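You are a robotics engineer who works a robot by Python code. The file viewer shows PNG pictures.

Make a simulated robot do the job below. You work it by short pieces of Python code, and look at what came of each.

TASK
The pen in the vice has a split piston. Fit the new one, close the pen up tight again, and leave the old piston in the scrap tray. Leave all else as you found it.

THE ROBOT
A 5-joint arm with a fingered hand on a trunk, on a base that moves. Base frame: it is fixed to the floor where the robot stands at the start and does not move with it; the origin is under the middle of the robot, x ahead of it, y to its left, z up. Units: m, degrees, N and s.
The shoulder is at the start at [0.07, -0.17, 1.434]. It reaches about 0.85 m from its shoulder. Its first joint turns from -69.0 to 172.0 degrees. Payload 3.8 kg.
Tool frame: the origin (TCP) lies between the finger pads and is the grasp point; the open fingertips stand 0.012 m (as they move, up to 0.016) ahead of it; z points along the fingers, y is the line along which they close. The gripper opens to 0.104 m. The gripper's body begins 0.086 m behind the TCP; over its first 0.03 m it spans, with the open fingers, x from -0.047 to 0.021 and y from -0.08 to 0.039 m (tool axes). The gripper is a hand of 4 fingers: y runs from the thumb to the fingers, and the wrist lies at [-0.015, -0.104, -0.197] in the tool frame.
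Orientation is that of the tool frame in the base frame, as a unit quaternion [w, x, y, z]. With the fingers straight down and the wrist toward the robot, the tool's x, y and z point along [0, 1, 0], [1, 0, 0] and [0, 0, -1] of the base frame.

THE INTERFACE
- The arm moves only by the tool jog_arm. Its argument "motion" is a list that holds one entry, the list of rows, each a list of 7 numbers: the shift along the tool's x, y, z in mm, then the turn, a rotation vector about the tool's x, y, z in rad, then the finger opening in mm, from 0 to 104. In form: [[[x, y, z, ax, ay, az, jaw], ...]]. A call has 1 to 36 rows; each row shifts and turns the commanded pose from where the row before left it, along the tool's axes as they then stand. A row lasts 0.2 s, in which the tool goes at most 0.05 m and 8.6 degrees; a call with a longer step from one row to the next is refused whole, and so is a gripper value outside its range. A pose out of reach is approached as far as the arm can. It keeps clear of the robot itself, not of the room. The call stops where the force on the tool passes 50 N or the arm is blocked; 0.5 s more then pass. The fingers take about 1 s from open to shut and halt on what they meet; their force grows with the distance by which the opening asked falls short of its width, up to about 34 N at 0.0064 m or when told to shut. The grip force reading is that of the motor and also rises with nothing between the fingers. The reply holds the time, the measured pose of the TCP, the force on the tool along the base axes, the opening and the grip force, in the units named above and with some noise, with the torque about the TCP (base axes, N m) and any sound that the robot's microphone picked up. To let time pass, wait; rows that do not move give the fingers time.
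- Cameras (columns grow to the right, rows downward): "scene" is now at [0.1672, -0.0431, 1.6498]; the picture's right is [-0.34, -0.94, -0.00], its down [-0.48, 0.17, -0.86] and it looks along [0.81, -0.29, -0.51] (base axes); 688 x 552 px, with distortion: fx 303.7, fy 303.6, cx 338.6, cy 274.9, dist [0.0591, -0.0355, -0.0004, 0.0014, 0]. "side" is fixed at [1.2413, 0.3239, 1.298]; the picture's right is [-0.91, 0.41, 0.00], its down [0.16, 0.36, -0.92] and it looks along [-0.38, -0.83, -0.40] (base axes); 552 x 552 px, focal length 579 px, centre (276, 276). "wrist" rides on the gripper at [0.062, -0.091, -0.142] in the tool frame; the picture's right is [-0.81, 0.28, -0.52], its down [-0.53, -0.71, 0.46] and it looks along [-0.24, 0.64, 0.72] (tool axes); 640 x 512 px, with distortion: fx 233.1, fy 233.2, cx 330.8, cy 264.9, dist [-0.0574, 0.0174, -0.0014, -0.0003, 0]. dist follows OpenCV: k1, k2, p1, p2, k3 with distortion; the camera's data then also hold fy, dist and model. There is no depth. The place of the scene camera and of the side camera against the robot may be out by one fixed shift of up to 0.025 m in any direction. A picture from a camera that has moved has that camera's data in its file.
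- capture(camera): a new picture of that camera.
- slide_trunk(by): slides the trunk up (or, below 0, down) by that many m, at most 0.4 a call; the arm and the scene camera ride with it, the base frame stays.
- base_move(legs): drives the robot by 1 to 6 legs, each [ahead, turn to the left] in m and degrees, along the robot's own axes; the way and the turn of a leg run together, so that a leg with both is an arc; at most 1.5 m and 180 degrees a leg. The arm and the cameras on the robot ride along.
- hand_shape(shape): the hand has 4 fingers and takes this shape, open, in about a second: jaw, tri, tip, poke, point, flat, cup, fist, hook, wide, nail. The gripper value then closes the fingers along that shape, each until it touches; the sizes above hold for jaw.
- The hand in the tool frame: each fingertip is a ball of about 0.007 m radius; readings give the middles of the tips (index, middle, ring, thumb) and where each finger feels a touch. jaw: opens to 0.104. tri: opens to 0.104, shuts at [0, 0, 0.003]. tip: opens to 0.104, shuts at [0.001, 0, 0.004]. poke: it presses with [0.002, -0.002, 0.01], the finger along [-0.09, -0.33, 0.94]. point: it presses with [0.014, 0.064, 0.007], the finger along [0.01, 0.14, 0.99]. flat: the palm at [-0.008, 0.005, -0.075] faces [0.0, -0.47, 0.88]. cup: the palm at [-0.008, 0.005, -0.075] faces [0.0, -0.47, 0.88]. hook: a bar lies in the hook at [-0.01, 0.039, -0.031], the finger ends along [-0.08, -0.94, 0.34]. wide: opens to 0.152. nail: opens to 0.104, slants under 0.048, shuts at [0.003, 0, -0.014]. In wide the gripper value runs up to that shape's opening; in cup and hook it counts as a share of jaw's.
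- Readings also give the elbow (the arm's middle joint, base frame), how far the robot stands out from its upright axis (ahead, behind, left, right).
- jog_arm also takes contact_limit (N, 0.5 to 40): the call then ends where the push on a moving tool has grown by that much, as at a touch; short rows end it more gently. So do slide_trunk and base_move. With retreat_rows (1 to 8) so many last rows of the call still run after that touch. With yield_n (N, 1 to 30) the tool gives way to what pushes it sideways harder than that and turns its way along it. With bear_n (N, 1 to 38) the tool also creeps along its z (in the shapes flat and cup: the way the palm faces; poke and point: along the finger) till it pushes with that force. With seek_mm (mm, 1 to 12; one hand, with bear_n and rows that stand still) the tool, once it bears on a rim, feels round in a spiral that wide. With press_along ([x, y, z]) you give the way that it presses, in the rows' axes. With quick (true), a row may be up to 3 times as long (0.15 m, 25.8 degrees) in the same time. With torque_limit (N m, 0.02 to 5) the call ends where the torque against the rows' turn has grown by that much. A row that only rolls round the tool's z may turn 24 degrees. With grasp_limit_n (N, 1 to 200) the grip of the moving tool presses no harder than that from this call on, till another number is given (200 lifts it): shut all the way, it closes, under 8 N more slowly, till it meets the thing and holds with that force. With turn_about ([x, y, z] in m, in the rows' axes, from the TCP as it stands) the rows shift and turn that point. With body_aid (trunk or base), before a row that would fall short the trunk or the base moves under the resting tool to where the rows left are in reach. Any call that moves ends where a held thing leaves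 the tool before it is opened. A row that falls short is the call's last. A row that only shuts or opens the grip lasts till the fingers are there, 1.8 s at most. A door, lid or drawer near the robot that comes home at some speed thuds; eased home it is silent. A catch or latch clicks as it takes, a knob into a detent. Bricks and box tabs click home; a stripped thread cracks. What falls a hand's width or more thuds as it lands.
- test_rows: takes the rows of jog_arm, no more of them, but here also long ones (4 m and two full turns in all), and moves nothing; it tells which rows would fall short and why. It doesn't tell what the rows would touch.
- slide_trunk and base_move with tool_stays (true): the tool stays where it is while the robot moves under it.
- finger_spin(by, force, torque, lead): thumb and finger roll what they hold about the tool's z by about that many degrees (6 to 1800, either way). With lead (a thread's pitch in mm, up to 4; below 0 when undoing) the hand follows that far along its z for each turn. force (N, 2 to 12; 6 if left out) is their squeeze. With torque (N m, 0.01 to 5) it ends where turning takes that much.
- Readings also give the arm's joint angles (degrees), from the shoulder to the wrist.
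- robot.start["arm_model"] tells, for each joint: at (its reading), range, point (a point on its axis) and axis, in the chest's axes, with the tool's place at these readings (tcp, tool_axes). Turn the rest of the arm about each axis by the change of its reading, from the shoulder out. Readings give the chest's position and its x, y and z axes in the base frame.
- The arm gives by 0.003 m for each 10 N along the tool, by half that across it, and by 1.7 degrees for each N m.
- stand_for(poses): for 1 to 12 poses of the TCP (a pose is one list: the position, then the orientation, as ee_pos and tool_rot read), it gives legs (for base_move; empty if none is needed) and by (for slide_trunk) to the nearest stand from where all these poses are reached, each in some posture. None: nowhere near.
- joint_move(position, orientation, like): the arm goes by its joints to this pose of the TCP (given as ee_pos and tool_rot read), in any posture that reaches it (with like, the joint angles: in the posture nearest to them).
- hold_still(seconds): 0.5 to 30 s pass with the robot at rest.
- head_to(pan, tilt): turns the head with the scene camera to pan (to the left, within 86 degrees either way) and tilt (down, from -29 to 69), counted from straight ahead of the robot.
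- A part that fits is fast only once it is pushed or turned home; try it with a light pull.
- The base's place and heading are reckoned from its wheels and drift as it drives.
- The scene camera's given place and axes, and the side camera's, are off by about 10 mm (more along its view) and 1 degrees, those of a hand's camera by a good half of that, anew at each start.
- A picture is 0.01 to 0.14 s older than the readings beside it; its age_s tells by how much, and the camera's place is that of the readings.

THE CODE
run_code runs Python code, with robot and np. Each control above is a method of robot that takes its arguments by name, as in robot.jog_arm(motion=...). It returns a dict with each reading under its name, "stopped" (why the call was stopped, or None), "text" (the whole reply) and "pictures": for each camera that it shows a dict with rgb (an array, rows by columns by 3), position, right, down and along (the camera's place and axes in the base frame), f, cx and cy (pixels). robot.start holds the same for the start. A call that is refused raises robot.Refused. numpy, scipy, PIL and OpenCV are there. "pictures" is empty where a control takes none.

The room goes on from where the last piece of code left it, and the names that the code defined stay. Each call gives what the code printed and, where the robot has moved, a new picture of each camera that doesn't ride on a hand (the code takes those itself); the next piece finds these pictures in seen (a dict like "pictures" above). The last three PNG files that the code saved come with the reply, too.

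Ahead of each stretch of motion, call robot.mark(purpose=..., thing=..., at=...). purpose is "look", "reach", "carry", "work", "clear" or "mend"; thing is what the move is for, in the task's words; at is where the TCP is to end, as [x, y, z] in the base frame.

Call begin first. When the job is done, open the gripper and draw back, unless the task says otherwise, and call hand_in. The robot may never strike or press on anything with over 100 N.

Request:
begin()

```text
The code runs in /workdir/runs/start0.
clock: 0.0
ee_pos: [0.4205, -0.4637, 1.0282]
tool_rot: [0.0, 0.707, 0.707, 0.0]
force: [0.6, -0.7, 0.7]
wrist_torque: [0.01, 0.02, 0.03]
finger_gap: 0.1037
grasp_force: 0.0
shape: jaw
fingertips: [[0.0061, 0.0581, 0.0031], [-0.0111, 0.0593, 0.0043], [-0.0286, 0.0594, 0.0004], [-0.0002, -0.0591, 0.0024]]
joint angles: [-53.0, 102.9, 0.0, 100.5, 0.0, -10.5, 102.9]
elbow: [0.1473, -0.5044, 1.4551]
trunk travel left (down, up): [-0.886, 0.054]
robot x, y, heading: [-0.0007, -0.0024, -0.0]
stands out: [0.496, 0.272, 0.309, 0.565]
chest position: [-0.0012, -0.0014, 1.4327]
chest axes: [[1.0, 0.0, 0.0], [0.0, 1.0, 0.0003], [0.0, -0.0003, 1.0]]
head pan, tilt: [-20.0, 30.7]
at 0 s; pictures: scene, side
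```

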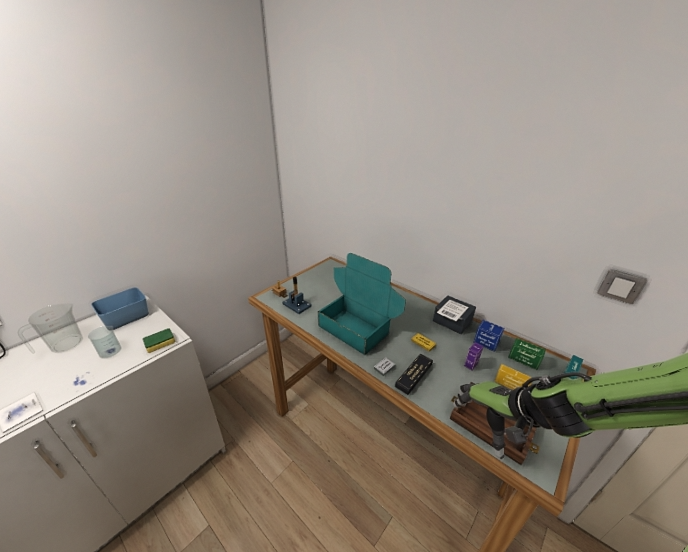

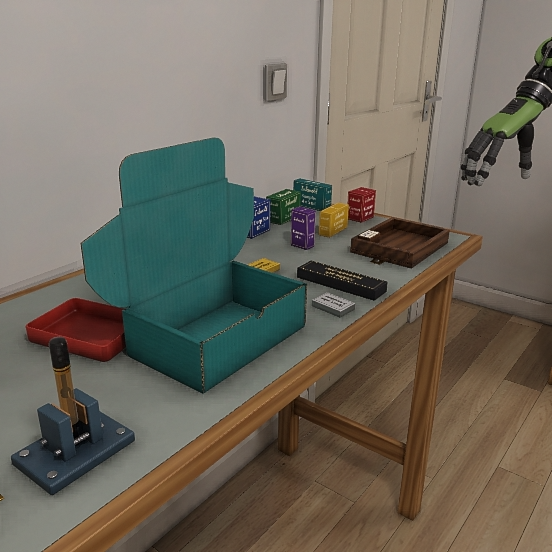

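```python
import cv2, json
from PIL import Image
print(robot.start.keys())
print(robot.start['text'])
print(robot.start['arm_model'])
for k,p in robot.start['pictures'].items():
    print(k,{a:b for a,b in p.items() if a!='rgb'})
def crop(p,x0,y0,x1,y1,s,name):
    im=p['rgb'] if isinstance(p,dict) else p
    c=cv2.resize(np.ascontiguousarray(im[y0:y1,x0:x1]),None,fx=s,fy=s,interpolation=cv2.INTER_CUBIC)
    Image.fromarray(c).save(name)
P0=robot.start['pictures']
crop(P0['scene'],240,240,420,360,6,'a.png')
crop(P0['side'],0,280,200,520,5,'b.png')
print([m for m in dir(robot) if not m.startswith('_')])
```

```text
dict_keys(['stopped', 'text', 'clock', 'ee_pos', 'tool_rot', 'force', 'wrist_torque', 'finger_gap', 'grasp_force', 'shape', 'fingertips', 'joint angles', 'elbow', 'trunk travel left (down, up)', 'robot x, y, heading', 'stands out', 'chest position', 'chest axes', 'head pan, tilt', 'pictures', 'arm_model'])
clock: 0.0
ee_pos: [0.4205, -0.4637, 1.0282]
tool_rot: [0.0, 0.707, 0.707, 0.0]
force: [0.6, -0.7, 0.7]
wrist_torque: [0.01, 0.02, 0.03]
finger_gap: 0.1037
grasp_force: 0.0
shape: jaw
fingertips: [[0.0061, 0.0581, 0.0031], [-0.0111, 0.0593, 0.0043], [-0.0286, 0.0594, 0.0004], [-0.0002, -0.0591, 0.0024]]
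joint angles: [-53.0, 102.9, 0.0, 100.5, 0.0, -10.5, 102.9]
elbow: [0.1473, -0.5044, 1.4551]
trunk travel left (down, up): [-0.886, 0.054]
robot x, y, heading: [-0.0007, -0.0024, -0.0]
stands out: [0.496, 0.272, 0.309, 0.565]
chest position: [-0.0012, -0.0014, 1.4327]
chest axes: [[1.0, 0.0, 0.0], [0.0, 1.0, 0.0003], [0.0, -0.0003, 1.0]]
head pan, tilt: [-20.0, 30.7]
{'at': [-53.0, 102.87, 0.0, 100.46, 0.0, -10.46, 102.87], 'range': [[-66.0, 170.0], [-23.0, 147.0], [0.0, 0.0], [2.0, 144.0], [0.0, 0.0], [-115.0, 115.0], [-172.0, 172.0]], 'point': [[0.07, -0.1, 0.0001], [0.07, -0.1692, 0.0001], [0.0881, -0.2685, 0.0138], [0.1482, -0.5002, 0.0221], [0.2074, -0.5125, -0.0518], [0.3152, -0.4785, -0.2079], [0.3483, -0.4785, -0.2518]], 'axis': [[0.0, -1.0, 0.0003], [-0.6019, 0.0002, 0.7986], [0.0, 0.0, 0.0], [0.7785, 0.2229, 0.5867], [0.0, 0.0, 0.0], [0.7785, 0.2229, 0.5867], [0.6018, -0.0001, -0.7986]], 'slides': [False, False, False, False, False, False, False], 'tcp': [0.4197, -0.4635, -0.4051], 'tool_axes': [[0.0, 1.0, -0.0002], [1.0, 0.0, 0.0], [0.0, -0.0002, -1.0]]}
scene {'position': array([ 0.1672, -0.0431,  1.6498]), 'right': array([-3.419e-01, -9.398e-01, -3.000e-04]), 'down': array([-0.4805,  0.175 , -0.8594]), 'along': array([ 0.8076, -0.2936, -0.5114]), 'f': 303.7, 'cx': 338.6, 'cy': 274.9, 'fy': 303.6, 'dist': array([ 0.0591, -0.0355, -0.0004,  0.0014,  0.    ]), 'model': 'radial', 'age_s': 0.12}
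wrist {'position': array([ 0.3294, -0.4026,  1.1693]), 'right': array([ 0.2753, -0.811 ,  0.5162]), 'down': array([-0.7137, -0.5322, -0.4554]), 'along': array([ 0.644 , -0.243 , -0.7253]), 'f': 233.1, 'cx': 330.8, 'cy': 264.9, 'fy': 233.2, 'dist': array([-0.0574,  0.0174, -0.0014, -0.0003,  0.    ]), 'model': 'radial', 'age_s': 0.108}
side {'position': array([1.2413, 0.3239, 1.298 ]), 'right': array([-0.9106,  0.4133,  0.    ]), 'down': array([ 0.1649,  0.3633, -0.917 ]), 'along': array([-0.379, -0.835, -0.399]), 'f': 579.0, 'cx': 276.0, 'cy': 276.0, 'age_s': 0.122}
['Refused', 'start']
at 0 s; pictures: a.png, b.png
```

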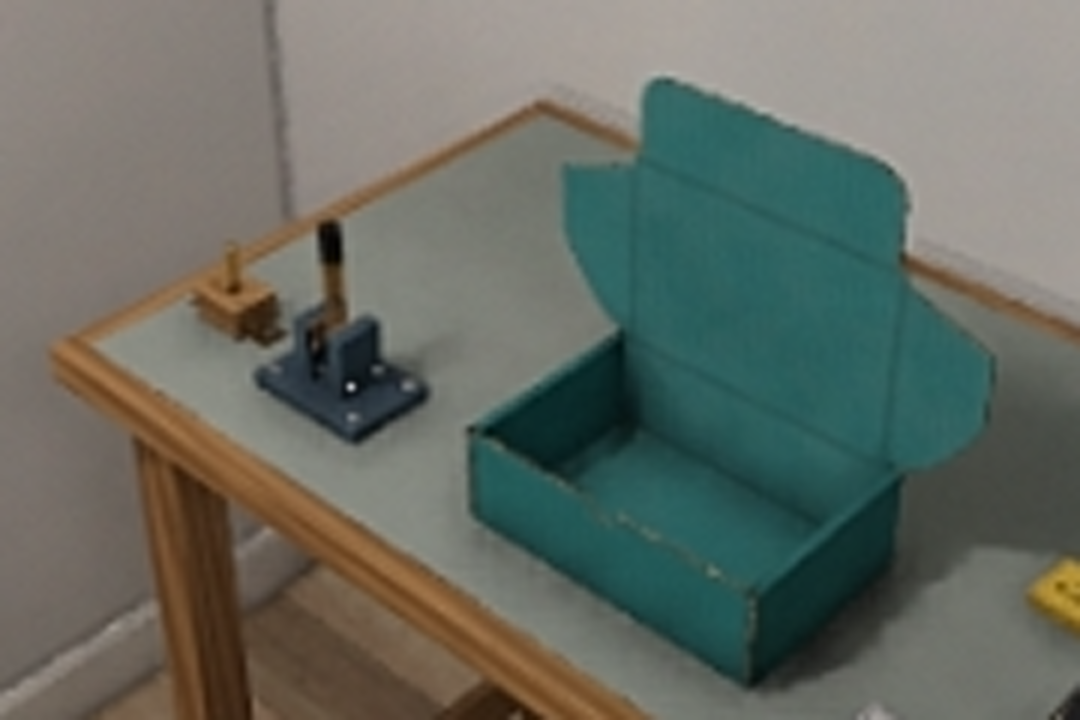

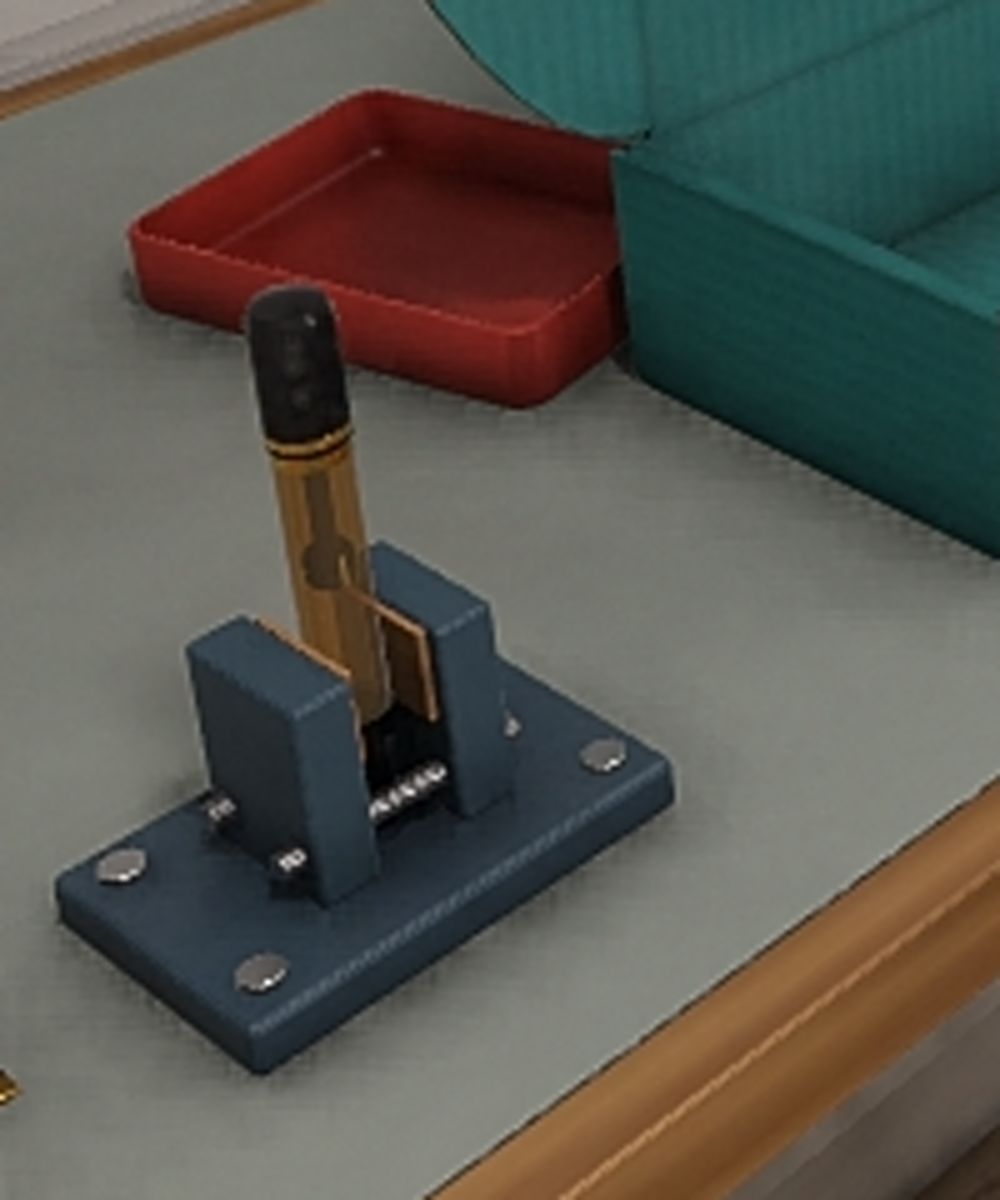

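```python
from scipy.spatial.transform import Rotation as Rot
def ray(p,u,v):
    K=np.array([[p['f'],0,p['cx']],[0,p.get('fy',p['f']),p['cy']],[0,0,1.]])
    d=np.array(p.get('dist',np.zeros(5)),float)
    n=cv2.undistortPointsIter(np.array([[[u,v]]],float),K,d,None,None,(cv2.TERM_CRITERIA_COUNT|cv2.TERM_CRITERIA_EPS,100,1e-9))[0,0]
    r=n[0]*np.array(p['right'])+n[1]*np.array(p['down'])+np.array(p['along'])
    return np.array(p['position'],float),r/np.linalg.norm(r)
def proj(p,X):
    X=np.atleast_2d(np.array(X,float))-p['position']
    c=np.stack([X@p['right'],X@p['down'],X@p['along']],1)
    K=np.array([[p['f'],0,p['cx']],[0,p.get('fy',p['f']),p['cy']],[0,0,1.]])
    d=np.array(p.get('dist',np.zeros(5)),float)
    return cv2.projectPoints(c,np.zeros(3),np.zeros(3),K,d)[0][:,0]
def tri(obs):
    A=np.zeros((3,3));b=np.zeros(3);rs=[]
    for p,u,v in obs:
        o,r=ray(p,u,v);M=np.eye(3)-np.outer(r,r);A+=M;b+=M@o;rs.append((o,M))
    X=np.linalg.solve(A,b)
    return X,[round(float(np.linalg.norm(M@(X-o))),4) for o,M in rs]
def onz(p,u,v,z):
    o,r=ray(p,u,v);return o+r*(z-o[2])/r[2]
np.set_printoptions(precision=4,suppress=True)
sc,sd=P0['scene'],P0['side']
def A(x,y): return (sc,240+(x+.5)/6-.5,240+(y+.5)/6-.5)
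def B(x,y): return (sd,(x+.5)/5-.5,280+(y+.5)/5-.5)
print('cap top',tri([A(329,222),B(288,298)]))
print('cap bot',tri([A(332,264),B(308,435)]))
print('vice corner',tri([A(355,430),B(668,760)]))
print('vice corner2',tri([A(256,372),B(255,1040)]))
print('box corner top',tri([A(472,430),(sd,202,343)]))
print('box corner bot',tri([A(474,515),(sd,203,392)]))
print('box corner2 top',tri([A(752,595),(sd,306,285)]))
print('box corner2 bot',tri([A(750,684),(sd,305,326)]))
```

```text
cap top (array([ 1.2319, -0.2369,  1.0053]), [0.0014, 0.0014])
cap bot (array([ 1.2323, -0.2368,  0.9721]), [0.0006, 0.0006])
vice corner (array([ 1.1695, -0.2306,  0.8736]), [0.0018, 0.0018])
vice corner2 (array([ 1.263 , -0.1797,  0.872 ]), [0.002, 0.002])
box corner top (array([ 1.0661, -0.2865,  0.9345]), [0.001, 0.001])
box corner bot (array([ 1.0688, -0.2861,  0.8626]), [0.001, 0.001])
box corner2 top (array([ 0.8671, -0.3918,  0.9334]), [0.0015, 0.0015])
box corner2 bot (array([ 0.8673, -0.3933,  0.8626]), [0.0026, 0.0026])
at 0 s; pictures: none, as the robot has not moved
```

```python
zt=0.862
for n,o in dict(tabFL=A(52,350),tabBL=A(542,100),block_b=A(243,338),blockshelf=A(268,338),tabFR=(sc,561,507),tabBR=(sc,596,370)).items():
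    print(n,onz(*o,zt))
print('block top',onz(*A(235,292),zt+0.03), 'new piston top',onz(*A(234,243),zt+0.065))
for n,o in dict(t1=B(133,228),t2=B(368,90),t3=B(530,330)).items():
    print(n,onz(*o,zt+0.022))
print('tray bot',onz(*B(527,405),zt),onz(*B(145,303),zt))
for n,o in dict(legL=(sc,282,415),legL2=(sc,331,372),cab=(sc,226,452),cab2=(sc,120,540),wall=(sc,215,380),wall2=(sc,265,345),legR=(sc,505,497)).items():
    print(n,onz(*o,0))
print('cabtop', onz(sc,191,338,0.85),onz(sc,0,440,0.85),onz(sc,150,293,.85))
print('lid',tri([A(655,80),(sd,122,158)]),tri([A(900,175),(sd,222,139)]),tri([A(565,165),(sd,83,245)]),tri([A(622,335),(sd,124,310)]))
crop(P0['scene'],0,220,344,552,3,'a.png')
crop(P0['wrist'],0,0,640,512,2,'b.png')
```

```text
tabFL [ 1.3603 -0.0457  0.862 ]
tabBL [ 1.622  -0.5197  0.862 ]
block_b [ 1.3269 -0.1821  0.862 ]
blockshelf [ 1.3204 -0.1998  0.862 ]
tabFR [ 0.307  -0.6124  0.862 ]
tabBR [ 0.5528 -1.0761  0.862 ]
block top [ 1.3455 -0.1825  0.892 ] new piston top [ 1.3584 -0.1876  0.927 ]
t1 [ 1.2655 -0.5289  0.884 ]
t2 [ 1.1898 -0.5995  0.884 ]
t3 [ 1.1672 -0.4183  0.884 ]
tray bot [ 1.171  -0.4156  0.862 ] [ 1.266  -0.5219  0.862 ]
legL [ 1.3566 -0.1166  0.    ]
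legL2 [ 1.5615 -0.4938  0.    ]
cab [1.2469 0.2026 0.    ]
cab2 [1.008  0.6488 0.    ]
wall [1.7669 0.2528 0.    ]
wall2 [ 1.9821 -0.1052  0.    ]
legR [ 0.5813 -1.0255 -0.    ]
cabtop [1.1825 0.1825 0.85  ] [0.9263 0.6504 0.85  ] [1.5746 0.3725 0.85  ]
lid (array([ 1.1147, -0.4283,  1.1396]), [0.0019, 0.0019]) (array([ 0.9513, -0.512 ,  1.1397]), [0.0003, 0.0003]) (array([ 1.1812, -0.3906,  1.0473]), [0.0013, 0.0013]) (array([ 1.1364, -0.4161,  0.9338]), [0.0008, 0.0008])
at 0 s; pictures: a.png, b.png
```

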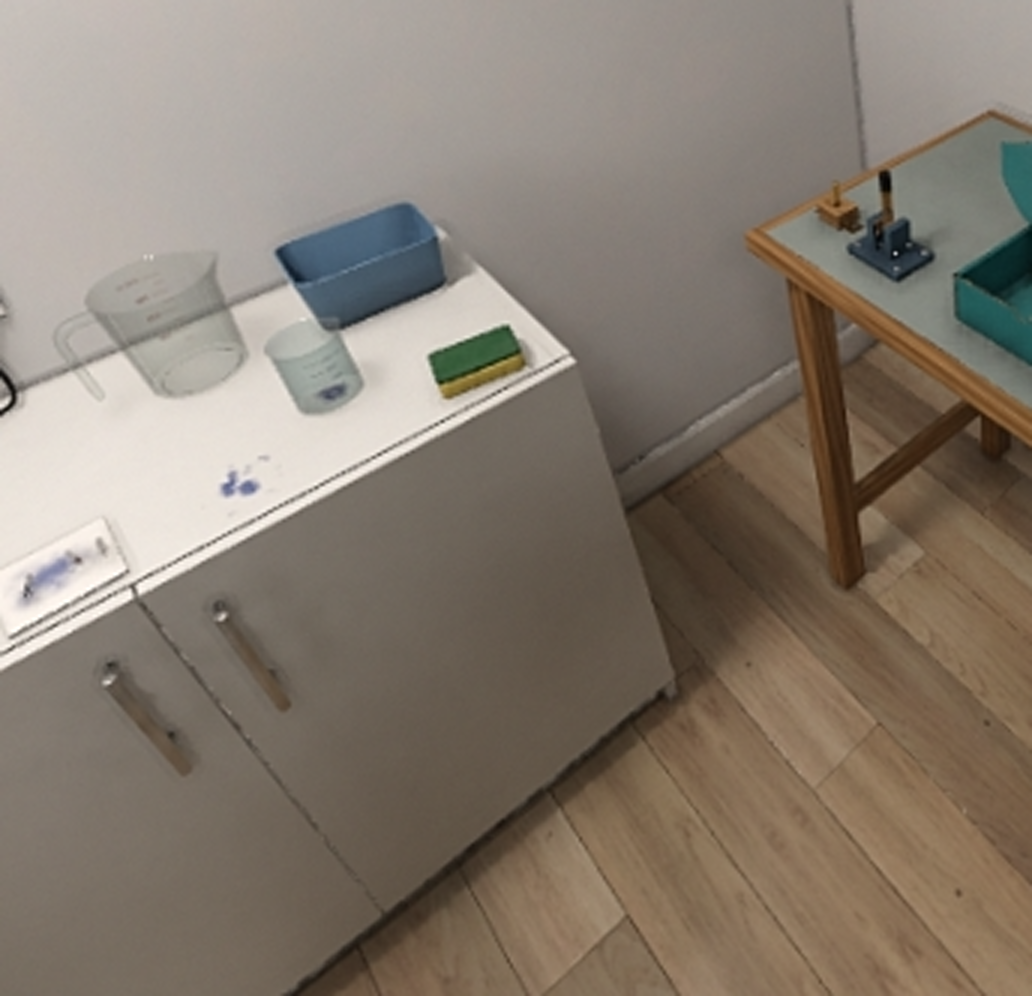

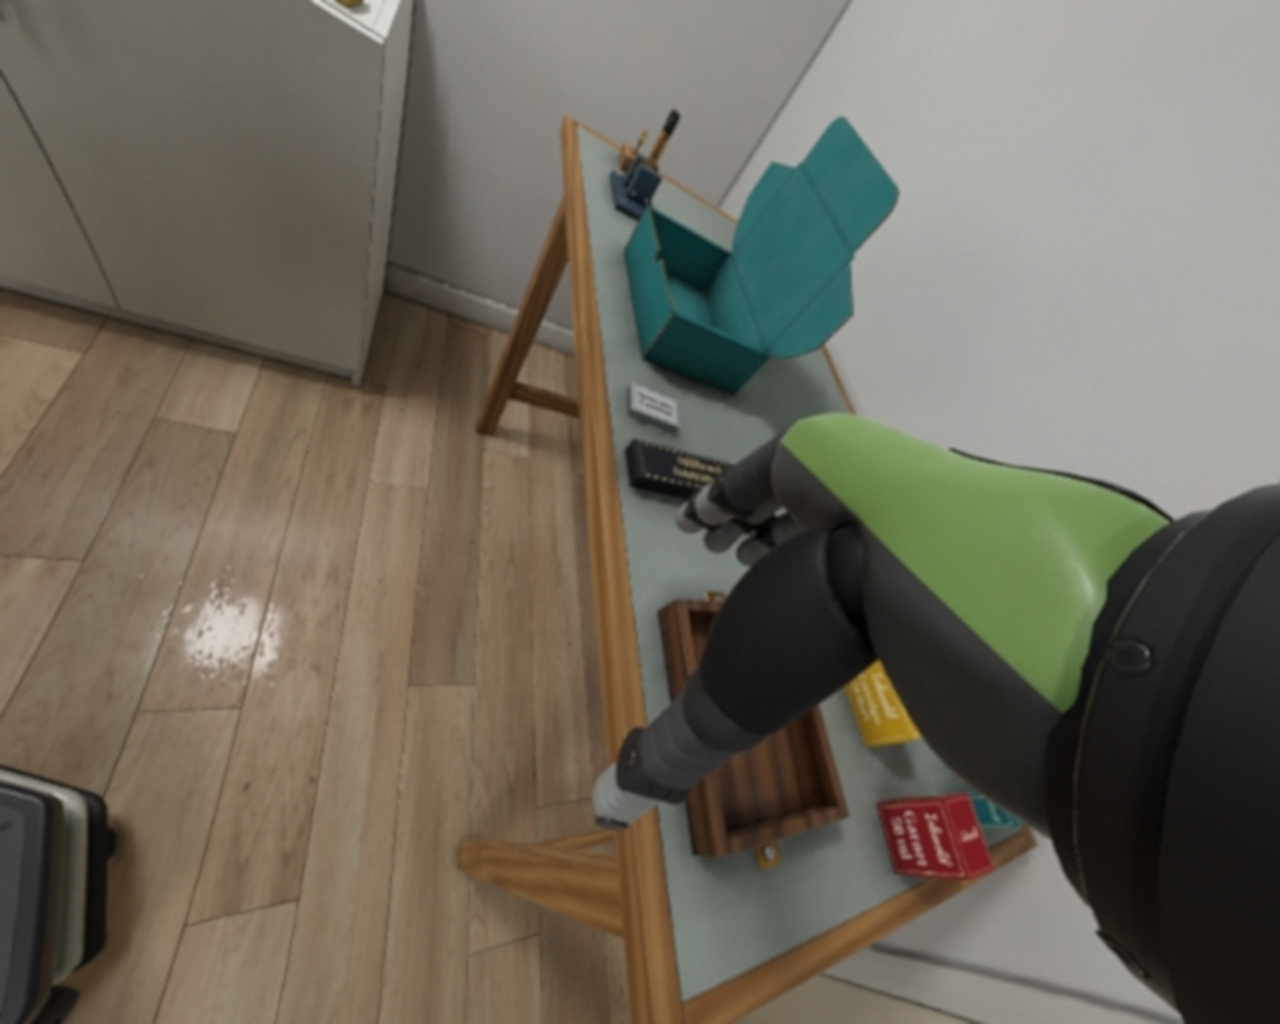

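```python
crop(P0['side'],230,170,490,330,5,'a.png')
crop(P0['wrist'],290,40,360,120,12,'b.png')
am=robot.start['arm_model']
JI=[0,1,3,5,6]
q0=np.array(am['at'])[JI]; rng=np.array(am['range'])[JI]; pts=np.array(am['point'])[JI]; axs=np.array(am['axis'])[JI]
axs=axs/np.linalg.norm(axs,axis=1)[:,None]
tcp0=np.array(am['tcp']); R0=np.array(am['tool_axes']).T
def fk(q,full=False):
    R=np.eye(3);t=np.zeros(3);js=[]
    for i in range(5):
        js.append(R@pts[i]+t)
        Ri=Rot.from_rotvec(axs[i]*np.radians(q[i]-q0[i])).as_matrix()
        ti=pts[i]-Ri@pts[i]
        t=R@ti+t;R=R@Ri
    if full: return R@tcp0+t,R@R0,js
    return R@tcp0+t,R@R0
from scipy.optimize import least_squares
def ikz(p,zd=(0,0,-1),qs=None):
    def f(q):
        P,R=fk(q);return np.r_[(P-p)*10,R[:,2]-zd]
    s=least_squares(f,q0 if qs is None else qs,bounds=(rng[:,0],rng[:,1]))
    P,R=fk(s.x)
    return s.x,np.linalg.norm(s.fun),np.degrees(np.arctan2(R[1,1],R[0,1]))
for z in (-0.48,-0.40,-0.3):
  print('z',z)
  for x in (0.35,0.45,0.55,0.65):
    for y in (-0.45,-0.3,-0.15,0,0.15):
        q,e,yaw=ikz(np.array([x,y,z]))
        print(x,y,q.round(0),round(e,3),round(yaw,1))
```

```text
z -0.48
0.35 -0.45 [-43.  67. 106. -27.  78.] 0.125 -14.8
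0.35 -0.3 [-25.  28. 124. -68.  46.] 0.0 -26.5
0.35 -0.15 [-23.  -1. 127. -67.  -1.] 0.0 0.7
0.35 0 [-14. -23. 118. -83. -41.] 0.194 32.7
0.35 0.15 [  9. -23.  83. -96.  -1.] 1.109 22.3
0.45 -0.45 [-66. 121. 100. -20. 139.] 0.573 -19.4
0.45 -0.3 [-66. 141. 113. -23. 145.] 0.765 -3.2
0.45 -0.15 [-66. 147. 121. -25. 172.] 1.395 -18.8
0.45 0 [-59. 147. 130. -22. 172.] 2.536 -13.8
0.45 0.15 [-53. 147. 138. -20. 172.] 3.769 -8.9
0.55 -0.45 [-66. 132.  93. -17. 149.] 0.966 -19.1
0.55 -0.3 [-66. 147. 104. -20. 164.] 1.024 -15.8
0.55 -0.15 [-64. 147. 113. -21. 172.] 1.817 -19.8
0.55 0 [-57. 147. 124. -20. 172.] 2.921 -15.1
0.55 0.15 [-50. 147. 132. -19. 172.] 4.116 -10.7
0.65 -0.45 [-66. 140.  87. -15. 156.] 1.436 -18.4
0.65 -0.3 [-66. 147.  95. -17. 172.] 1.512 -23.3
0.65 -0.15 [-63. 147. 106. -18. 172.] 2.345 -20.9
0.65 0 [-55. 147. 118. -18. 172.] 3.394 -16.7
0.65 0.15 [-49. 147. 127. -18. 172.] 4.541 -12.6
z -0.4
0.35 -0.45 [-65. 114.  79.  52.  39.] 0.0 83.2
0.35 -0.3 [-54. 104. 121.  -8.  71.] 0.009 40.4
0.35 -0.15 [-18.  -1. 141. -86.  -2.] 0.0 0.9
0.35 0 [-54. 147. 143. -26. 172.] 1.908 -9.1
0.35 0.15 [-54.  67. 144.   3.  49.] 3.009 37.8
0.45 -0.45 [-61. 119. 104. -28. 135.] 0.0 -19.4
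0.45 -0.3 [-66. 145. 120. -40. 155.] 0.09 -11.1
0.45 -0.15 [-58. 147. 127. -28. 172.] 1.016 -16.8
0.45 0 [-50. 147. 136. -22. 172.] 2.194 -10.6
0.45 0.15 [-43. 136. 144. -18. 172.] 3.461 -7.4
0.55 -0.45 [-66. 135.  90. -16. 152.] 0.253 -19.0
0.55 -0.3 [-66. 147. 104. -24. 172.] 0.433 -23.0
0.55 -0.15 [-56. 147. 118. -21. 172.] 1.446 -17.7
0.55 0 [-48. 147. 128. -20. 172.] 2.589 -12.6
0.55 0.15 [-42. 147. 136. -19. 172.] 3.818 -8.2
0.65 -0.45 [-66. 142.  83. -13. 158.] 0.768 -18.5
0.65 -0.3 [-65. 147.  94. -17. 172.] 1.038 -23.6
0.65 -0.15 [-55. 147. 110. -18. 172.] 1.99 -19.3
0.65 0 [-48. 147. 121. -18. 172.] 3.074 -14.8
0.65 0.15 [-42. 147. 130. -18. 172.] 4.253 -10.7
z -0.3
0.35 -0.45 [-63. 119.  65.  85.  35.] 0.258 97.3
0.35 -0.3 [-56. 132.  97.  61.  39.] 0.239 109.4
0.35 -0.15 [-41. 116. 143. -13.  78.] 0.32 53.8
0.35 0 [-42.  85. 144.   2.  56.] 1.424 55.9
0.35 0.15 [-44.  76. 144.  12.  54.] 2.708 52.4
0.45 -0.45 [-51. 119.  76.  52.  65.] 0.0 64.7
0.45 -0.3 [-44. 124. 111.  12.  87.] 0.0 48.7
0.45 -0.15 [-44. 147. 135. -28. 162.] 0.646 -5.1
0.45 0 [-37. 147. 142. -22. 172.] 1.844 -6.7
0.45 0.15 [-36.  72. 144.   3.  60.] 3.02 43.3
0.55 -0.45 [-52. 128.  88.   3. 127.] 0.0 1.7
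0.55 -0.3 [-52. 147. 109. -19. 149.] 0.049 -1.4
0.55 -0.15 [-45. 147. 123. -21. 172.] 1.073 -15.0
0.55 0 [-37. 147. 133. -19. 172.] 2.25 -9.6
0.55 0.15 [-31. 147. 141. -18. 172.] 3.514 -5.2
0.65 -0.45 [-66. 145.  69.   4. 158.] 0.05 -15.1
0.65 -0.3 [-55. 147.  97. -14. 172.] 0.653 -22.1
0.65 -0.15 [-45. 147. 113. -17. 172.] 1.631 -17.3
0.65 0 [-38. 147. 125. -17. 172.] 2.75 -12.5
0.65 0.15 [-32. 147. 134. -17. 172.] 3.961 -8.4
at 0 s; pictures: a.png, b.png
```

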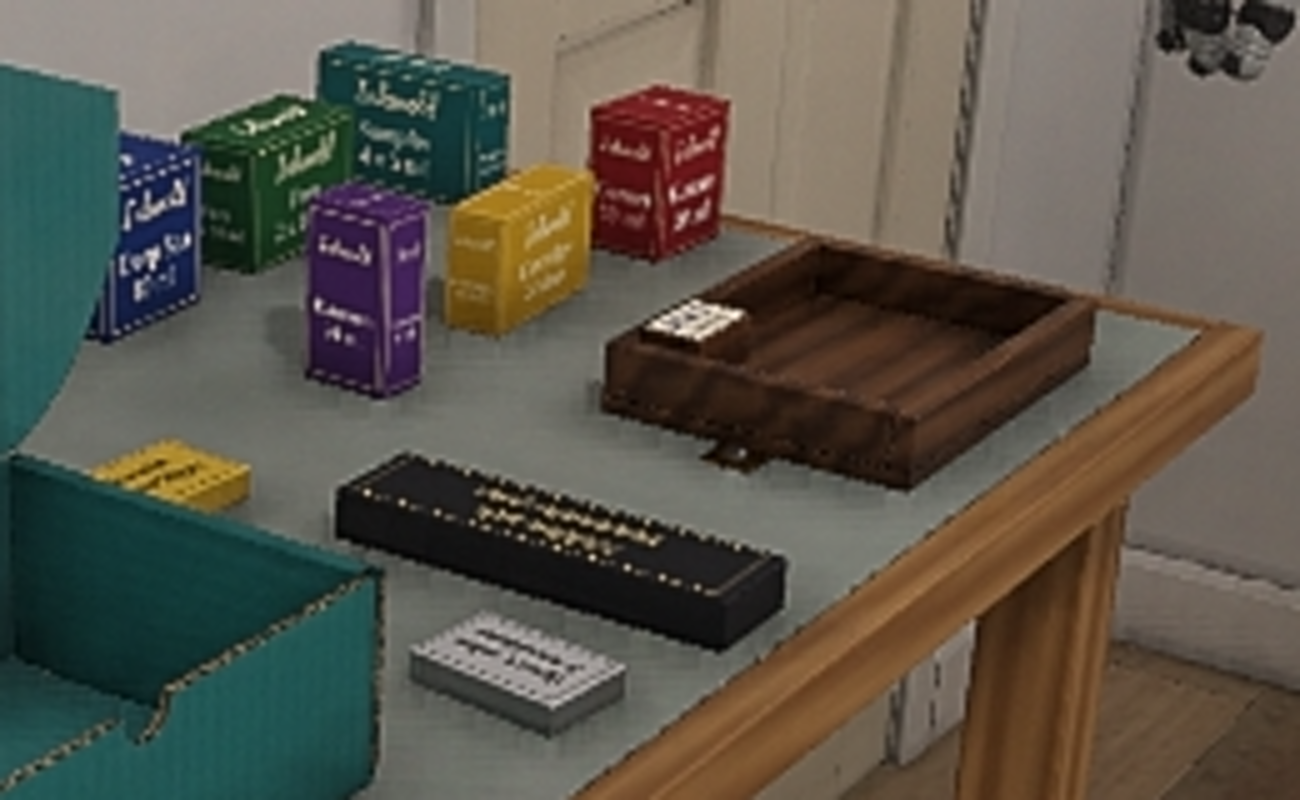

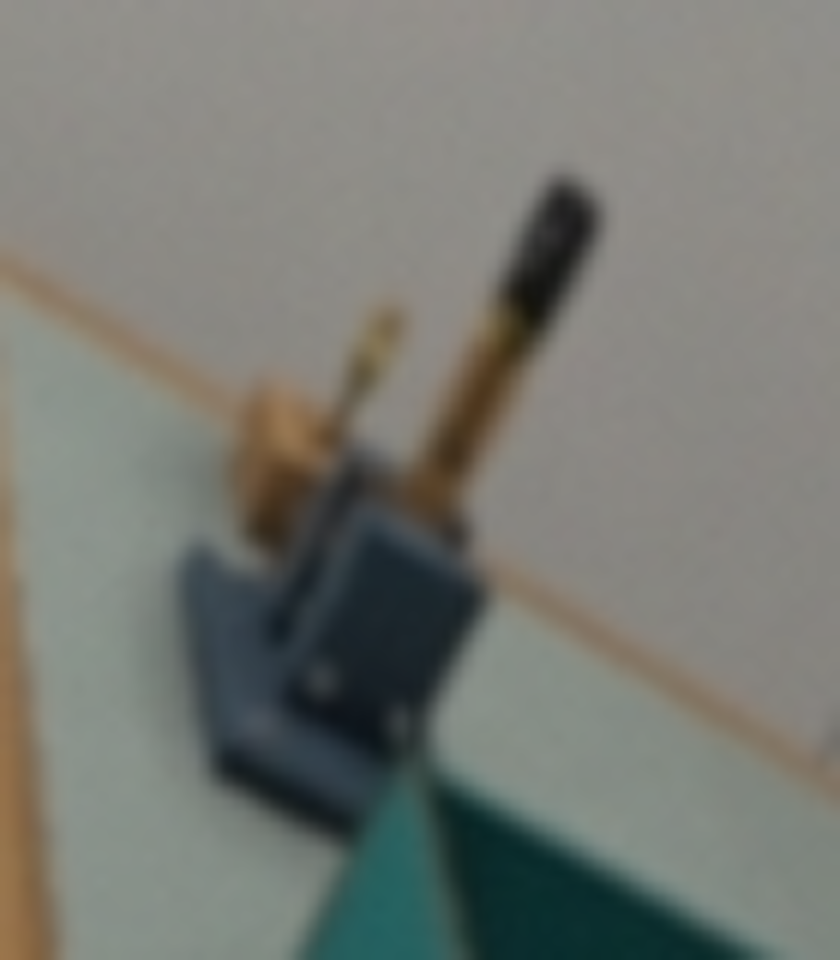

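```python
import time
def rodr(a,th):
    K=np.array([[0,-a[2],a[1]],[a[2],0,-a[0]],[-a[1],a[0],0]])
    return np.eye(3)+np.sin(th)*K+(1-np.cos(th))*K@K
def fk(q,full=False):
    R=np.eye(3);t=np.zeros(3);js=[]
    for i in range(5):
        js.append(R@pts[i]+t)
        Ri=rodr(axs[i],np.radians(q[i]-q0[i]))
        t=R@(pts[i]-Ri@pts[i])+t;R=R@Ri
    if full: return R@tcp0+t,R@R0,js
    return R@tcp0+t,R@R0
seeds=[np.array(s,float) for s in ([-20,0,120,-70,0],[10,20,80,-70,30],[-50,100,100,-10,100],[-55,115,75,50,50],[-30,60,100,-30,70],[40,0,40,-60,0],[-50,135,100,-20,150])]
def allik(p,zd=(0,0,-1)):
    out=[]
    for s in seeds:
        q,e,y=ikz(np.array(p,float),zd,s)
        if e<2e-3 and not any(np.abs(q-o[0]).max()<2 for o in out): out.append((q,y))
    return out
t=time.time()
for z in (-0.48,-0.40,-0.3,-0.2):
  print('z',z)
  for x in (0.35,0.45,0.55,0.65):
    for y in (-0.45,-0.35,-0.25,-0.15,-0.05,0.05):
        o=allik([x,y,z])
        if o: print(x,y,[(q.round(0).astype(int).tolist(),round(yw)) for q,yw in o])
print(time.time()-t)
```

```text
z -0.48
0.35 -0.45 [([-11, 38, 106, -97, 95], -89)]
0.35 -0.35 [([-24, 35, 121, -72, 61], -39)]
0.35 -0.25 [([-24, 19, 126, -67, 30], -17)]
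0.35 -0.15 [([-23, -1, 127, -67, -1], 1)]
0.35 -0.05 [([-22, -21, 125, -68, -33], 19)]
0.45 -0.45 [([1, 34, 94, -80, 68], -64)]
0.45 -0.35 [([-5, 26, 106, -74, 47], -38)]
0.45 -0.25 [([-6, 14, 112, -71, 24], -18)]
0.45 -0.15 [([-6, -1, 113, -71, -1], 1)]
0.45 -0.05 [([-4, -15, 110, -71, -25], 20)]
0.55 -0.45 [([18, 28, 74, -67, 48], -51)]
0.55 -0.35 [([13, 20, 86, -68, 35], -34)]
0.55 -0.25 [([11, 11, 93, -68, 18], -16)]
0.55 -0.15 [([11, 0, 94, -68, -1], 1)]
0.55 -0.05 [([13, -11, 90, -68, -19], 18)]
0.55 0.05 [([17, -21, 81, -67, -34], 35)]
0.65 -0.45 [([41, 23, 38, -48, 29], -39)]
0.65 -0.35 [([33, 16, 57, -56, 23], -28)]
0.65 -0.25 [([29, 8, 65, -59, 12], -14)]
0.65 -0.15 [([29, 0, 67, -59, -1], 1)]
0.65 -0.05 [([31, -9, 62, -57, -13], 15)]
0.65 0.05 [([37, -17, 49, -53, -22], 28)]
z -0.4
0.35 -0.45 [([-65, 114, 79, 52, 39], 83)]
0.35 -0.35 [([-16, 37, 133, -100, 73], -57), ([-63, 121, 97, 37, 40], 90)]
0.35 -0.25 [([-20, 22, 140, -88, 37], -23)]
0.35 -0.15 [([-18, -1, 141, -86, -2], 1)]
0.45 -0.45 [([8, 36, 102, -102, 76], -78), ([-61, 119, 104, -28, 135], -19)]
0.45 -0.35 [([1, 29, 117, -94, 53], -47)]
0.45 -0.25 [([-1, 16, 124, -89, 27], -22)]
0.45 -0.15 [([-1, -1, 125, -88, -1], 1)]
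0.45 -0.05 [([1, -17, 121, -89, -29], 24)]
0.55 -0.45 [([21, 31, 85, -85, 52], -58)]
0.55 -0.35 [([17, 23, 98, -85, 38], -39)]
0.55 -0.25 [([15, 12, 104, -84, 19], -19)]
0.55 -0.15 [([15, -1, 105, -83, -1], 1)]
0.55 -0.05 [([17, -13, 101, -83, -21], 20)]
0.55 0.05 [([20, -23, 92, -83, -37], 40)]
0.65 -0.45 [([40, 25, 57, -67, 33], -44)]
0.65 -0.35 [([34, 18, 71, -72, 25], -31)]
0.65 -0.25 [([31, 9, 78, -74, 13], -15)]
0.65 -0.15 [([31, 0, 80, -74, -1], 1)]
0.65 -0.05 [([33, -10, 75, -72, -14], 16)]
0.65 0.05 [([37, -18, 65, -69, -24], 31)]
z -0.3
0.45 -0.45 [([-51, 119, 76, 52, 65], 65)]
0.45 -0.35 [([-47, 124, 96, 35, 71], 66)]
0.45 -0.25 [([11, 17, 134, -112, 28], -27), ([-48, 142, 131, -35, 137], 7)]
0.45 -0.15 [([12, -1, 136, -111, -1], 1)]
0.45 -0.05 [([13, -18, 131, -112, -30], 29)]
0.55 -0.45 [([30, 33, 93, -102, 52], -64), ([-52, 128, 88, 3, 127], 2)]
0.55 -0.35 [([26, 24, 106, -103, 38], -43), ([-52, 140, 103, -11, 138], 1)]
0.55 -0.25 [([24, 13, 113, -103, 20], -21)]
0.55 -0.15 [([24, -1, 115, -102, -1], 1)]
0.55 -0.05 [([26, -14, 110, -101, -21], 23)]
0.65 -0.45 [([45, 27, 68, -83, 32], -47)]
0.65 -0.35 [([40, 19, 81, -88, 25], -33)]
0.65 -0.25 [([38, 10, 88, -90, 13], -17)]
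0.65 -0.15 [([38, 0, 89, -90, -1], 1)]
0.65 -0.05 [([39, -11, 85, -89, -14], 18)]
0.65 0.05 [([43, -20, 75, -85, -24], 33)]
z -0.2
0.45 -0.25 [([-32, 135, 112, 30, 86], 68)]
0.55 -0.45 [([41, 35, 96, -115, 46], -64), ([-42, 127, 75, 38, 103], 32)]
0.55 -0.35 [([-38, 135, 94, 22, 112], 31)]
0.65 -0.45 [([54, 28, 71, -95, 27], -46), ([-55, 143, 65, 22, 145], -2)]
0.65 -0.35 [([50, 20, 84, -101, 22], -33)]
0.65 -0.25 [([48, 10, 91, -104, 11], -17)]
0.65 -0.15 [([48, 0, 92, -104, 0], 1)]
0.65 -0.05 [([50, -11, 88, -102, -12], 18)]
0.65 0.05 [([53, -20, 78, -97, -21], 33)]
18.041137218475342
at 0 s; pictures: none, as the robot has not moved
```

```python
wr=P0['wrist']
for z in (0.05,0.1,0.2,0.3):
    print(z,onz(wr,52,400,z),onz(wr,52,475,z),onz(wr,25,398,z))
U=np.array([0.8805,0.474,0]);N=np.array([0.474,-0.8805,0])
def un(X): X=np.array(X); return np.array([X@U,X@N,X[2]])
def W(u,n,z): return u*U+n*N+np.array([0,0,z])
print('cab corner floor',un(onz(wr,178,192,0)),un(onz(sc,226,452,0)))
print('cab top',un(tri([(wr,191,21),(sc,191,339)])[0]))
print('leg',un(onz(wr,243,216,0)),un(onz(wr,232,428,0)))
print('piston top',tri([(wr,290+(392+.5)/12-.5,40+(303+.5)/12-.5),A(234,243)]))
print('cap top',tri([(wr,290+(568+.5)/12-.5,40+(180+.5)/12-.5),A(329,222),B(288,298)]))
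# lid outline on its plane
def onn(p,u,v,n):
    o,r=ray(p,u,v);return o+r*(n-o@N)/(r@N)
for uv in [(119,165),(126,155),(122,208),(83,243),(83,275),(95,295),(124,309),(222,138),(227,180)]:
    print(uv,un(onn(sd,*uv,0.904)))
pen=np.array([1.232,-0.237,1.0]);blk=np.array([1.345,-0.185,0.93]);tray=W(0.825,1.03,0.94)
for h,pp in [(-10,(0.52,-0.2)),(-20,(0.5,-0.17)),(-20,(0.48,-0.15)),(-30,(0.48,-0.13)),(-30,(0.46,-0.17))]:
    Rz=Rot.from_euler('z',h,degrees=True).as_matrix()
    r=pen-Rz@np.array([*pp,0]);r[2]=1.4327
    print('h',h,'robot',r,un(r))
    for nm,X in (('pen',pen),('blk',blk),('tray',tray)):
        p=Rz.T@(X-r);q,e,y=ikz(p,qs=seeds[0]);js=fk(q,True)[2]
        print('  ',nm,p,q.round(0),round(e,3),round(y),'elbow',un(Rz@js[2]+r),'wrist',un(Rz@js[3]+r))
```

```text
0.05 [ 0.2365 -0.0981  0.05  ] [ 0.099  -0.2376  0.05  ] [ 0.224  -0.0425  0.05  ]
0.1 [ 0.2406 -0.1117  0.1   ] [ 0.1093 -0.2449  0.1   ] [ 0.2287 -0.0586  0.1   ]
0.2 [ 0.2489 -0.1389  0.2   ] [ 0.1298 -0.2597  0.2   ] [ 0.2381 -0.0908  0.2   ]
0.3 [ 0.2572 -0.1661  0.3   ] [ 0.1504 -0.2744  0.3   ] [ 0.2475 -0.123   0.3   ]
cab corner floor [1.1453 0.3967 0.    ] [1.194  0.4127 0.    ]
cab top [1.1991 0.4098 0.7759]
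leg [1.0797 0.7523 0.    ] [-0.0143  0.7326  0.    ]
piston top (array([ 1.4158, -0.188 ,  0.8835]), [0.0102, 0.0102])
cap top (array([ 1.2344, -0.2437,  0.9909]), [0.018, 0.0132, 0.009])
(119, 165) [0.7864 0.904  1.134 ]
(126, 155) [0.7739 0.904  1.1446]
(122, 208) [0.7891 0.904  1.078 ]
(83, 243) [0.8537 0.904  1.0484]
(83, 275) [0.8601 0.904  1.0072]
(95, 295) [0.8469 0.904  0.9743]
(124, 309) [0.8044 0.904  0.9368]
(222, 138) [0.5921 0.904  1.1403]
(227, 180) [0.5842 0.904  1.0742]
h -10 robot [0.7546 0.0503 1.4327] [0.6883 0.3134 1.4327]
   pen [ 0.52   -0.2    -0.4327] [  8.   6. 108. -79.  10.] 0.0 -9 elbow [0.6756 0.5646 1.1024] wrist [0.8903 0.7263 1.1972]
   blk [ 0.6223 -0.1292 -0.5027] [ 24.  -2.  71. -58.  -3.] 0.0 4 elbow [0.7754 0.5807 1.1343] wrist [1.0021 0.7534 1.1272]
   tray [ 0.5513 -0.4776 -0.4927] [ 21.  29.  66. -63.  49.] 0.0 -54 elbow [0.6398 0.7008 1.1653] wrist [0.8136 0.925  1.1372]
h -20 robot [0.8203 0.0938 1.4327] [0.7667 0.3063 1.4327]
   pen [ 0.5    -0.17   -0.4327] [  5.   2. 112. -80.   4.] 0.0 -3 elbow [0.7156 0.5231 1.0972] wrist [0.8955 0.7203 1.1972]
   blk [ 0.5884 -0.0825 -0.5027] [ 18.  -7.  79. -61. -11.] 0.0 11 elbow [0.8069 0.5436 1.1221] wrist [1.0043 0.7492 1.1272]
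   tray [ 0.5791 -0.438  -0.4927] [ 23.  25.  66. -61.  41.] 0.0 -45 elbow [0.6768 0.677  1.1614] wrist [0.8157 0.9248 1.1372]
h -20 robot [0.8323 0.0681 1.4327] [0.7651 0.3345 1.4327]
   pen [ 0.48   -0.15   -0.4327] [  2.  -1. 115. -80.  -1.] 0.0 1 elbow [0.7145 0.5267 1.0943] wrist [0.8907 0.7258 1.1972]
   blk [ 0.5684 -0.0625 -0.5027] [ 15.  -9.  83. -62. -15.] 0.0 15 elbow [0.8039 0.5496 1.1172] wrist [1.0013 0.755  1.1272]
   tray [ 0.5591 -0.418  -0.4927] [ 18.  25.  74. -64.  42.] 0.0 -44 elbow [0.6595 0.6854 1.1484] wrist [0.8134 0.925  1.1372]
h -30 robot [0.8813 0.1156 1.4327] [0.8308 0.316  1.4327]
   pen [ 0.48   -0.13   -0.4327] [  2.  -4. 115. -80.  -6.] 0.0 5 elbow [0.7631 0.4883 1.0951] wrist [0.8981 0.7177 1.1972]
   blk [ 0.5519 -0.0285 -0.5027] [ 13. -13.  84. -63. -21.] 0.0 21 elbow [0.844  0.5131 1.1177] wrist [1.0048 0.7483 1.1272]
   tray [ 0.6044 -0.3802 -0.4927] [ 24.  20.  66. -59.  31.] 0.0 -34 elbow [0.7084 0.661  1.1548] wrist [0.8149 0.9249 1.1372]
h -30 robot [0.9186 0.1402 1.4327] [0.8753 0.312  1.4327]
   pen [ 0.46   -0.17   -0.4327] [ -2.   2. 119. -81.   4.] 0.0 -3 elbow [0.7658 0.4849 1.0929] wrist [0.9095 0.7079 1.1972]
   blk [ 0.5319 -0.0685 -0.5027] [  9. -10.  91. -64. -16.] 0.0 14 elbow [0.8583 0.4988 1.1064] wrist [1.011  0.7386 1.1272]
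   tray [ 0.5844 -0.4202 -0.4927] [ 23.  24.  67. -61.  38.] 0.0 -42 elbow [0.7293 0.658  1.1578] wrist [0.8284 0.9244 1.1372]
at 0 s; pictures: none, as the robot has not moved
```

```python
def quat(R):
    x,y,z,w=Rot.from_matrix(R).as_quat();return [w,x,y,z]
def mat(qw):
    return Rot.from_quat([qw[1],qw[2],qw[3],qw[0]]).as_matrix()
def q7(q): return [q[0],q[1],0,q[2],0,q[3],q[4]]
ch0=np.array(robot.start['chest position'])
pT=np.array([0.46,-0.23,1.09])
qT,e,yw=ikz(pT-ch0,qs=seeds[0]);print(qT,e,yw)
for s in np.linspace(0,1,9):
    P,R,js=fk(q0+(qT-q0)*s,True);print(round(s,2),P+ch0,un(P+ch0),R[:,2])
def drive(legs,st=(0,0,0),n=6):
    x,y,h=st;out=[]
    for a,t in legs:
        for i in range(n*10):
            hm=np.radians(h+t/(n*20));x+=a/(n*10)*np.cos(hm);y+=a/(n*10)*np.sin(hm);h+=t/(n*10)
            if i%10==9: out.append((x,y,h))
    return out
s=least_squares(lambda v:np.array(drive([[v[0],v[1]],[v[0],-20-v[1]]],(-0.0007,-0.0024,0))[-1][:2])-[0.815,0.094],[0.4,20])
legs=[[s.x[0],s.x[1]],[s.x[0],-20-s.x[1]]];print(legs)
for x,y,h in drive(legs):
    Rz=Rot.from_euler('z',h,degrees=True).as_matrix()
    print(un([x,y,0])[:2],round(h),'tcp',un(Rz@pT+[x,y,0]))
```

```text
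[   6.8439   12.6421  129.2061 -101.1377   21.1918] 1.9999999656421957e-08 -18.736856023943528
0.0 [ 0.4185 -0.4649  1.0276] [0.1481 0.6077 1.0276] [ 0.     -0.0002 -1.    ]
0.12 [ 0.4234 -0.4841  1.0349] [0.1433 0.627  1.0349] [ 0.13   -0.0967 -0.9868]
0.25 [ 0.4247 -0.4905  1.0376] [0.1414 0.6332 1.0376] [ 0.1972 -0.185  -0.9627]
0.38 [ 0.4253 -0.482   1.0364] [0.146  0.626  1.0364] [ 0.2097 -0.2467 -0.9461]
0.5 [ 0.4278 -0.4577  1.034 ] [0.1597 0.6058 1.034 ] [ 0.1838 -0.2688 -0.9455]
0.62 [ 0.4338 -0.418   1.0341] [0.1839 0.5736 1.0341] [ 0.1379 -0.247  -0.9591]
0.75 [ 0.443  -0.3644  1.0413] [0.2173 0.5308 1.0413] [ 0.087  -0.186  -0.9787]
0.88 [ 0.453  -0.3003  1.0592] [0.2565 0.4792 1.0592] [ 0.0398 -0.0981 -0.9944]
1.0 [ 0.46 -0.23  1.09] [0.296  0.4206 1.09  ] [ 0. -0. -1.]
[[np.float64(0.4186738880994962), np.float64(23.394495414818607)], [np.float64(0.4186738880994962), np.float64(-43.39449541481861)]]
[0.0625 0.031 ] 4 tcp [0.3864 0.4304 1.09  ]
[0.127  0.0576] 8 tcp [0.4773 0.4341 1.09  ]
[0.1931 0.0798] 12 tcp [0.5683 0.4316 1.09  ]
[0.2606 0.0974] 16 tcp [0.6588 0.4229 1.09  ]
[0.3292 0.1104] 19 tcp [0.7486 0.4081 1.09  ]
[0.3984 0.1188] 23 tcp [0.8371 0.3872 1.09  ]
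[0.4674 0.1291] 16 tcp [0.8688 0.4506 1.09  ]
[0.5345 0.148 ] 9 tcp [0.8922 0.5175 1.09  ]
[0.5987 0.1752] 2 tcp [0.907  0.5868 1.09  ]
[0.659  0.2103] -6 tcp [0.913  0.6575 1.09  ]
[0.7143 0.2527] -13 tcp [0.9101 0.7283 1.09  ]
[0.7639 0.3018] -20 tcp [0.8982 0.7982 1.09  ]
at 0 s; pictures: none, as the robot has not moved
```

```python
def show(r,keys=('stopped','clock','ee_pos','tool_rot','force','wrist_torque','finger_gap','grasp_force','fingertips','joint angles','robot x, y, heading','chest position')):
    for k in keys:
        if k in r: print(k,':',r[k])
P,R=fk(qT)
robot.mark(purpose='reach',thing='pen in the vice',at=[1.169,-0.279,1.09])
r=robot.joint_move(position=pT.tolist(),orientation=[float(v) for v in quat(R)],like=[float(v) for v in q7(qT)])
print(r['text'])
if not r['stopped'] and abs(r['joint angles'][1]-qT[1])<10:
    r=robot.base_move(legs=[[0.4187,23.4],[0.4187,-43.4]])
    print(r['text'])
    r=robot.head_to(pan=-18,tilt=55)
    print(r['text'])
```

```text
clock: 3.8
ee_pos: [0.4597, -0.2298, 1.0897]
tool_rot: [0.001, 0.814, 0.581, 0.0]
force: [0.7, -0.8, -0.8]
wrist_torque: [-0.01, 0.03, 0.03]
finger_gap: 0.1035
grasp_force: 0.1
shape: jaw
fingertips: [[0.0061, 0.0581, 0.0031], [-0.0111, 0.0593, 0.0043], [-0.0286, 0.0594, 0.0004], [-0.0002, -0.0591, 0.0024]]
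joint angles: [6.5, 12.9, 0.0, 129.4, 0.0, -101.0, 21.4]
elbow: [0.1355, -0.2449, 1.1093]
trunk travel left (down, up): [-0.886, 0.054]
robot x, y, heading: [-0.0007, -0.0024, -0.0]
stands out: [0.531, 0.272, 0.309, 0.309]
chest position: [-0.0011, -0.0012, 1.4327]
chest axes: [[1.0, 0.0, -0.0001], [0.0, 1.0, 0.0001], [0.0001, -0.0001, 1.0]]
head pan, tilt: [-20.0, 30.7]
clock: 8.9
ee_pos: [1.1692, -0.2834, 1.0901]
tool_rot: [-0.001, 0.905, 0.426, 0.001]
force: [0.2, -0.8, 0.0]
wrist_torque: [0.03, -0.01, 0.0]
finger_gap: 0.1035
grasp_force: 0.0
shape: jaw
fingertips: [[0.0061, 0.0581, 0.0031], [-0.0111, 0.0593, 0.0043], [-0.0286, 0.0594, 0.0004], [-0.0002, -0.0591, 0.0024]]
joint angles: [6.5, 12.8, 0.0, 129.3, 0.0, -100.9, 21.5]
elbow: [0.8616, -0.1849, 1.1068]
trunk travel left (down, up): [-0.886, 0.054]
robot x, y, heading: [0.8209, 0.0924, -20.6]
stands out: [0.532, 0.272, 0.309, 0.309]
chest position: [0.8204, 0.0946, 1.4348]
chest axes: [[0.9356, -0.3529, -0.0006], [0.3529, 0.9356, 0.0005], [0.0004, -0.0007, 1.0]]
head pan, tilt: [-20.0, 30.7]
clock: 10.2
ee_pos: [1.1684, -0.2843, 1.0897]
tool_rot: [0.0, 0.905, 0.426, 0.001]
force: [-0.9, -0.3, -0.4]
wrist_torque: [-0.03, 0.02, -0.03]
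finger_gap: 0.1035
grasp_force: 0.2
shape: jaw
fingertips: [[0.0061, 0.0581, 0.0031], [-0.0111, 0.0593, 0.0043], [-0.0286, 0.0594, 0.0004], [-0.0002, -0.0591, 0.0024]]
joint angles: [6.5, 12.8, 0.0, 129.3, 0.0, -100.9, 21.5]
elbow: [0.8593, -0.1809, 1.1096]
trunk travel left (down, up): [-0.886, 0.054]
robot x, y, heading: [0.8209, 0.0924, -20.6]
stands out: [0.531, 0.272, 0.309, 0.309]
chest position: [0.8204, 0.0945, 1.434]
chest axes: [[0.9353, -0.3539, 0.0], [0.3539, 0.9353, 0.0001], [-0.0001, -0.0001, 1.0]]
head pan, tilt: [-17.9, 55.0]
at 10 s; pictures: scene, side
```

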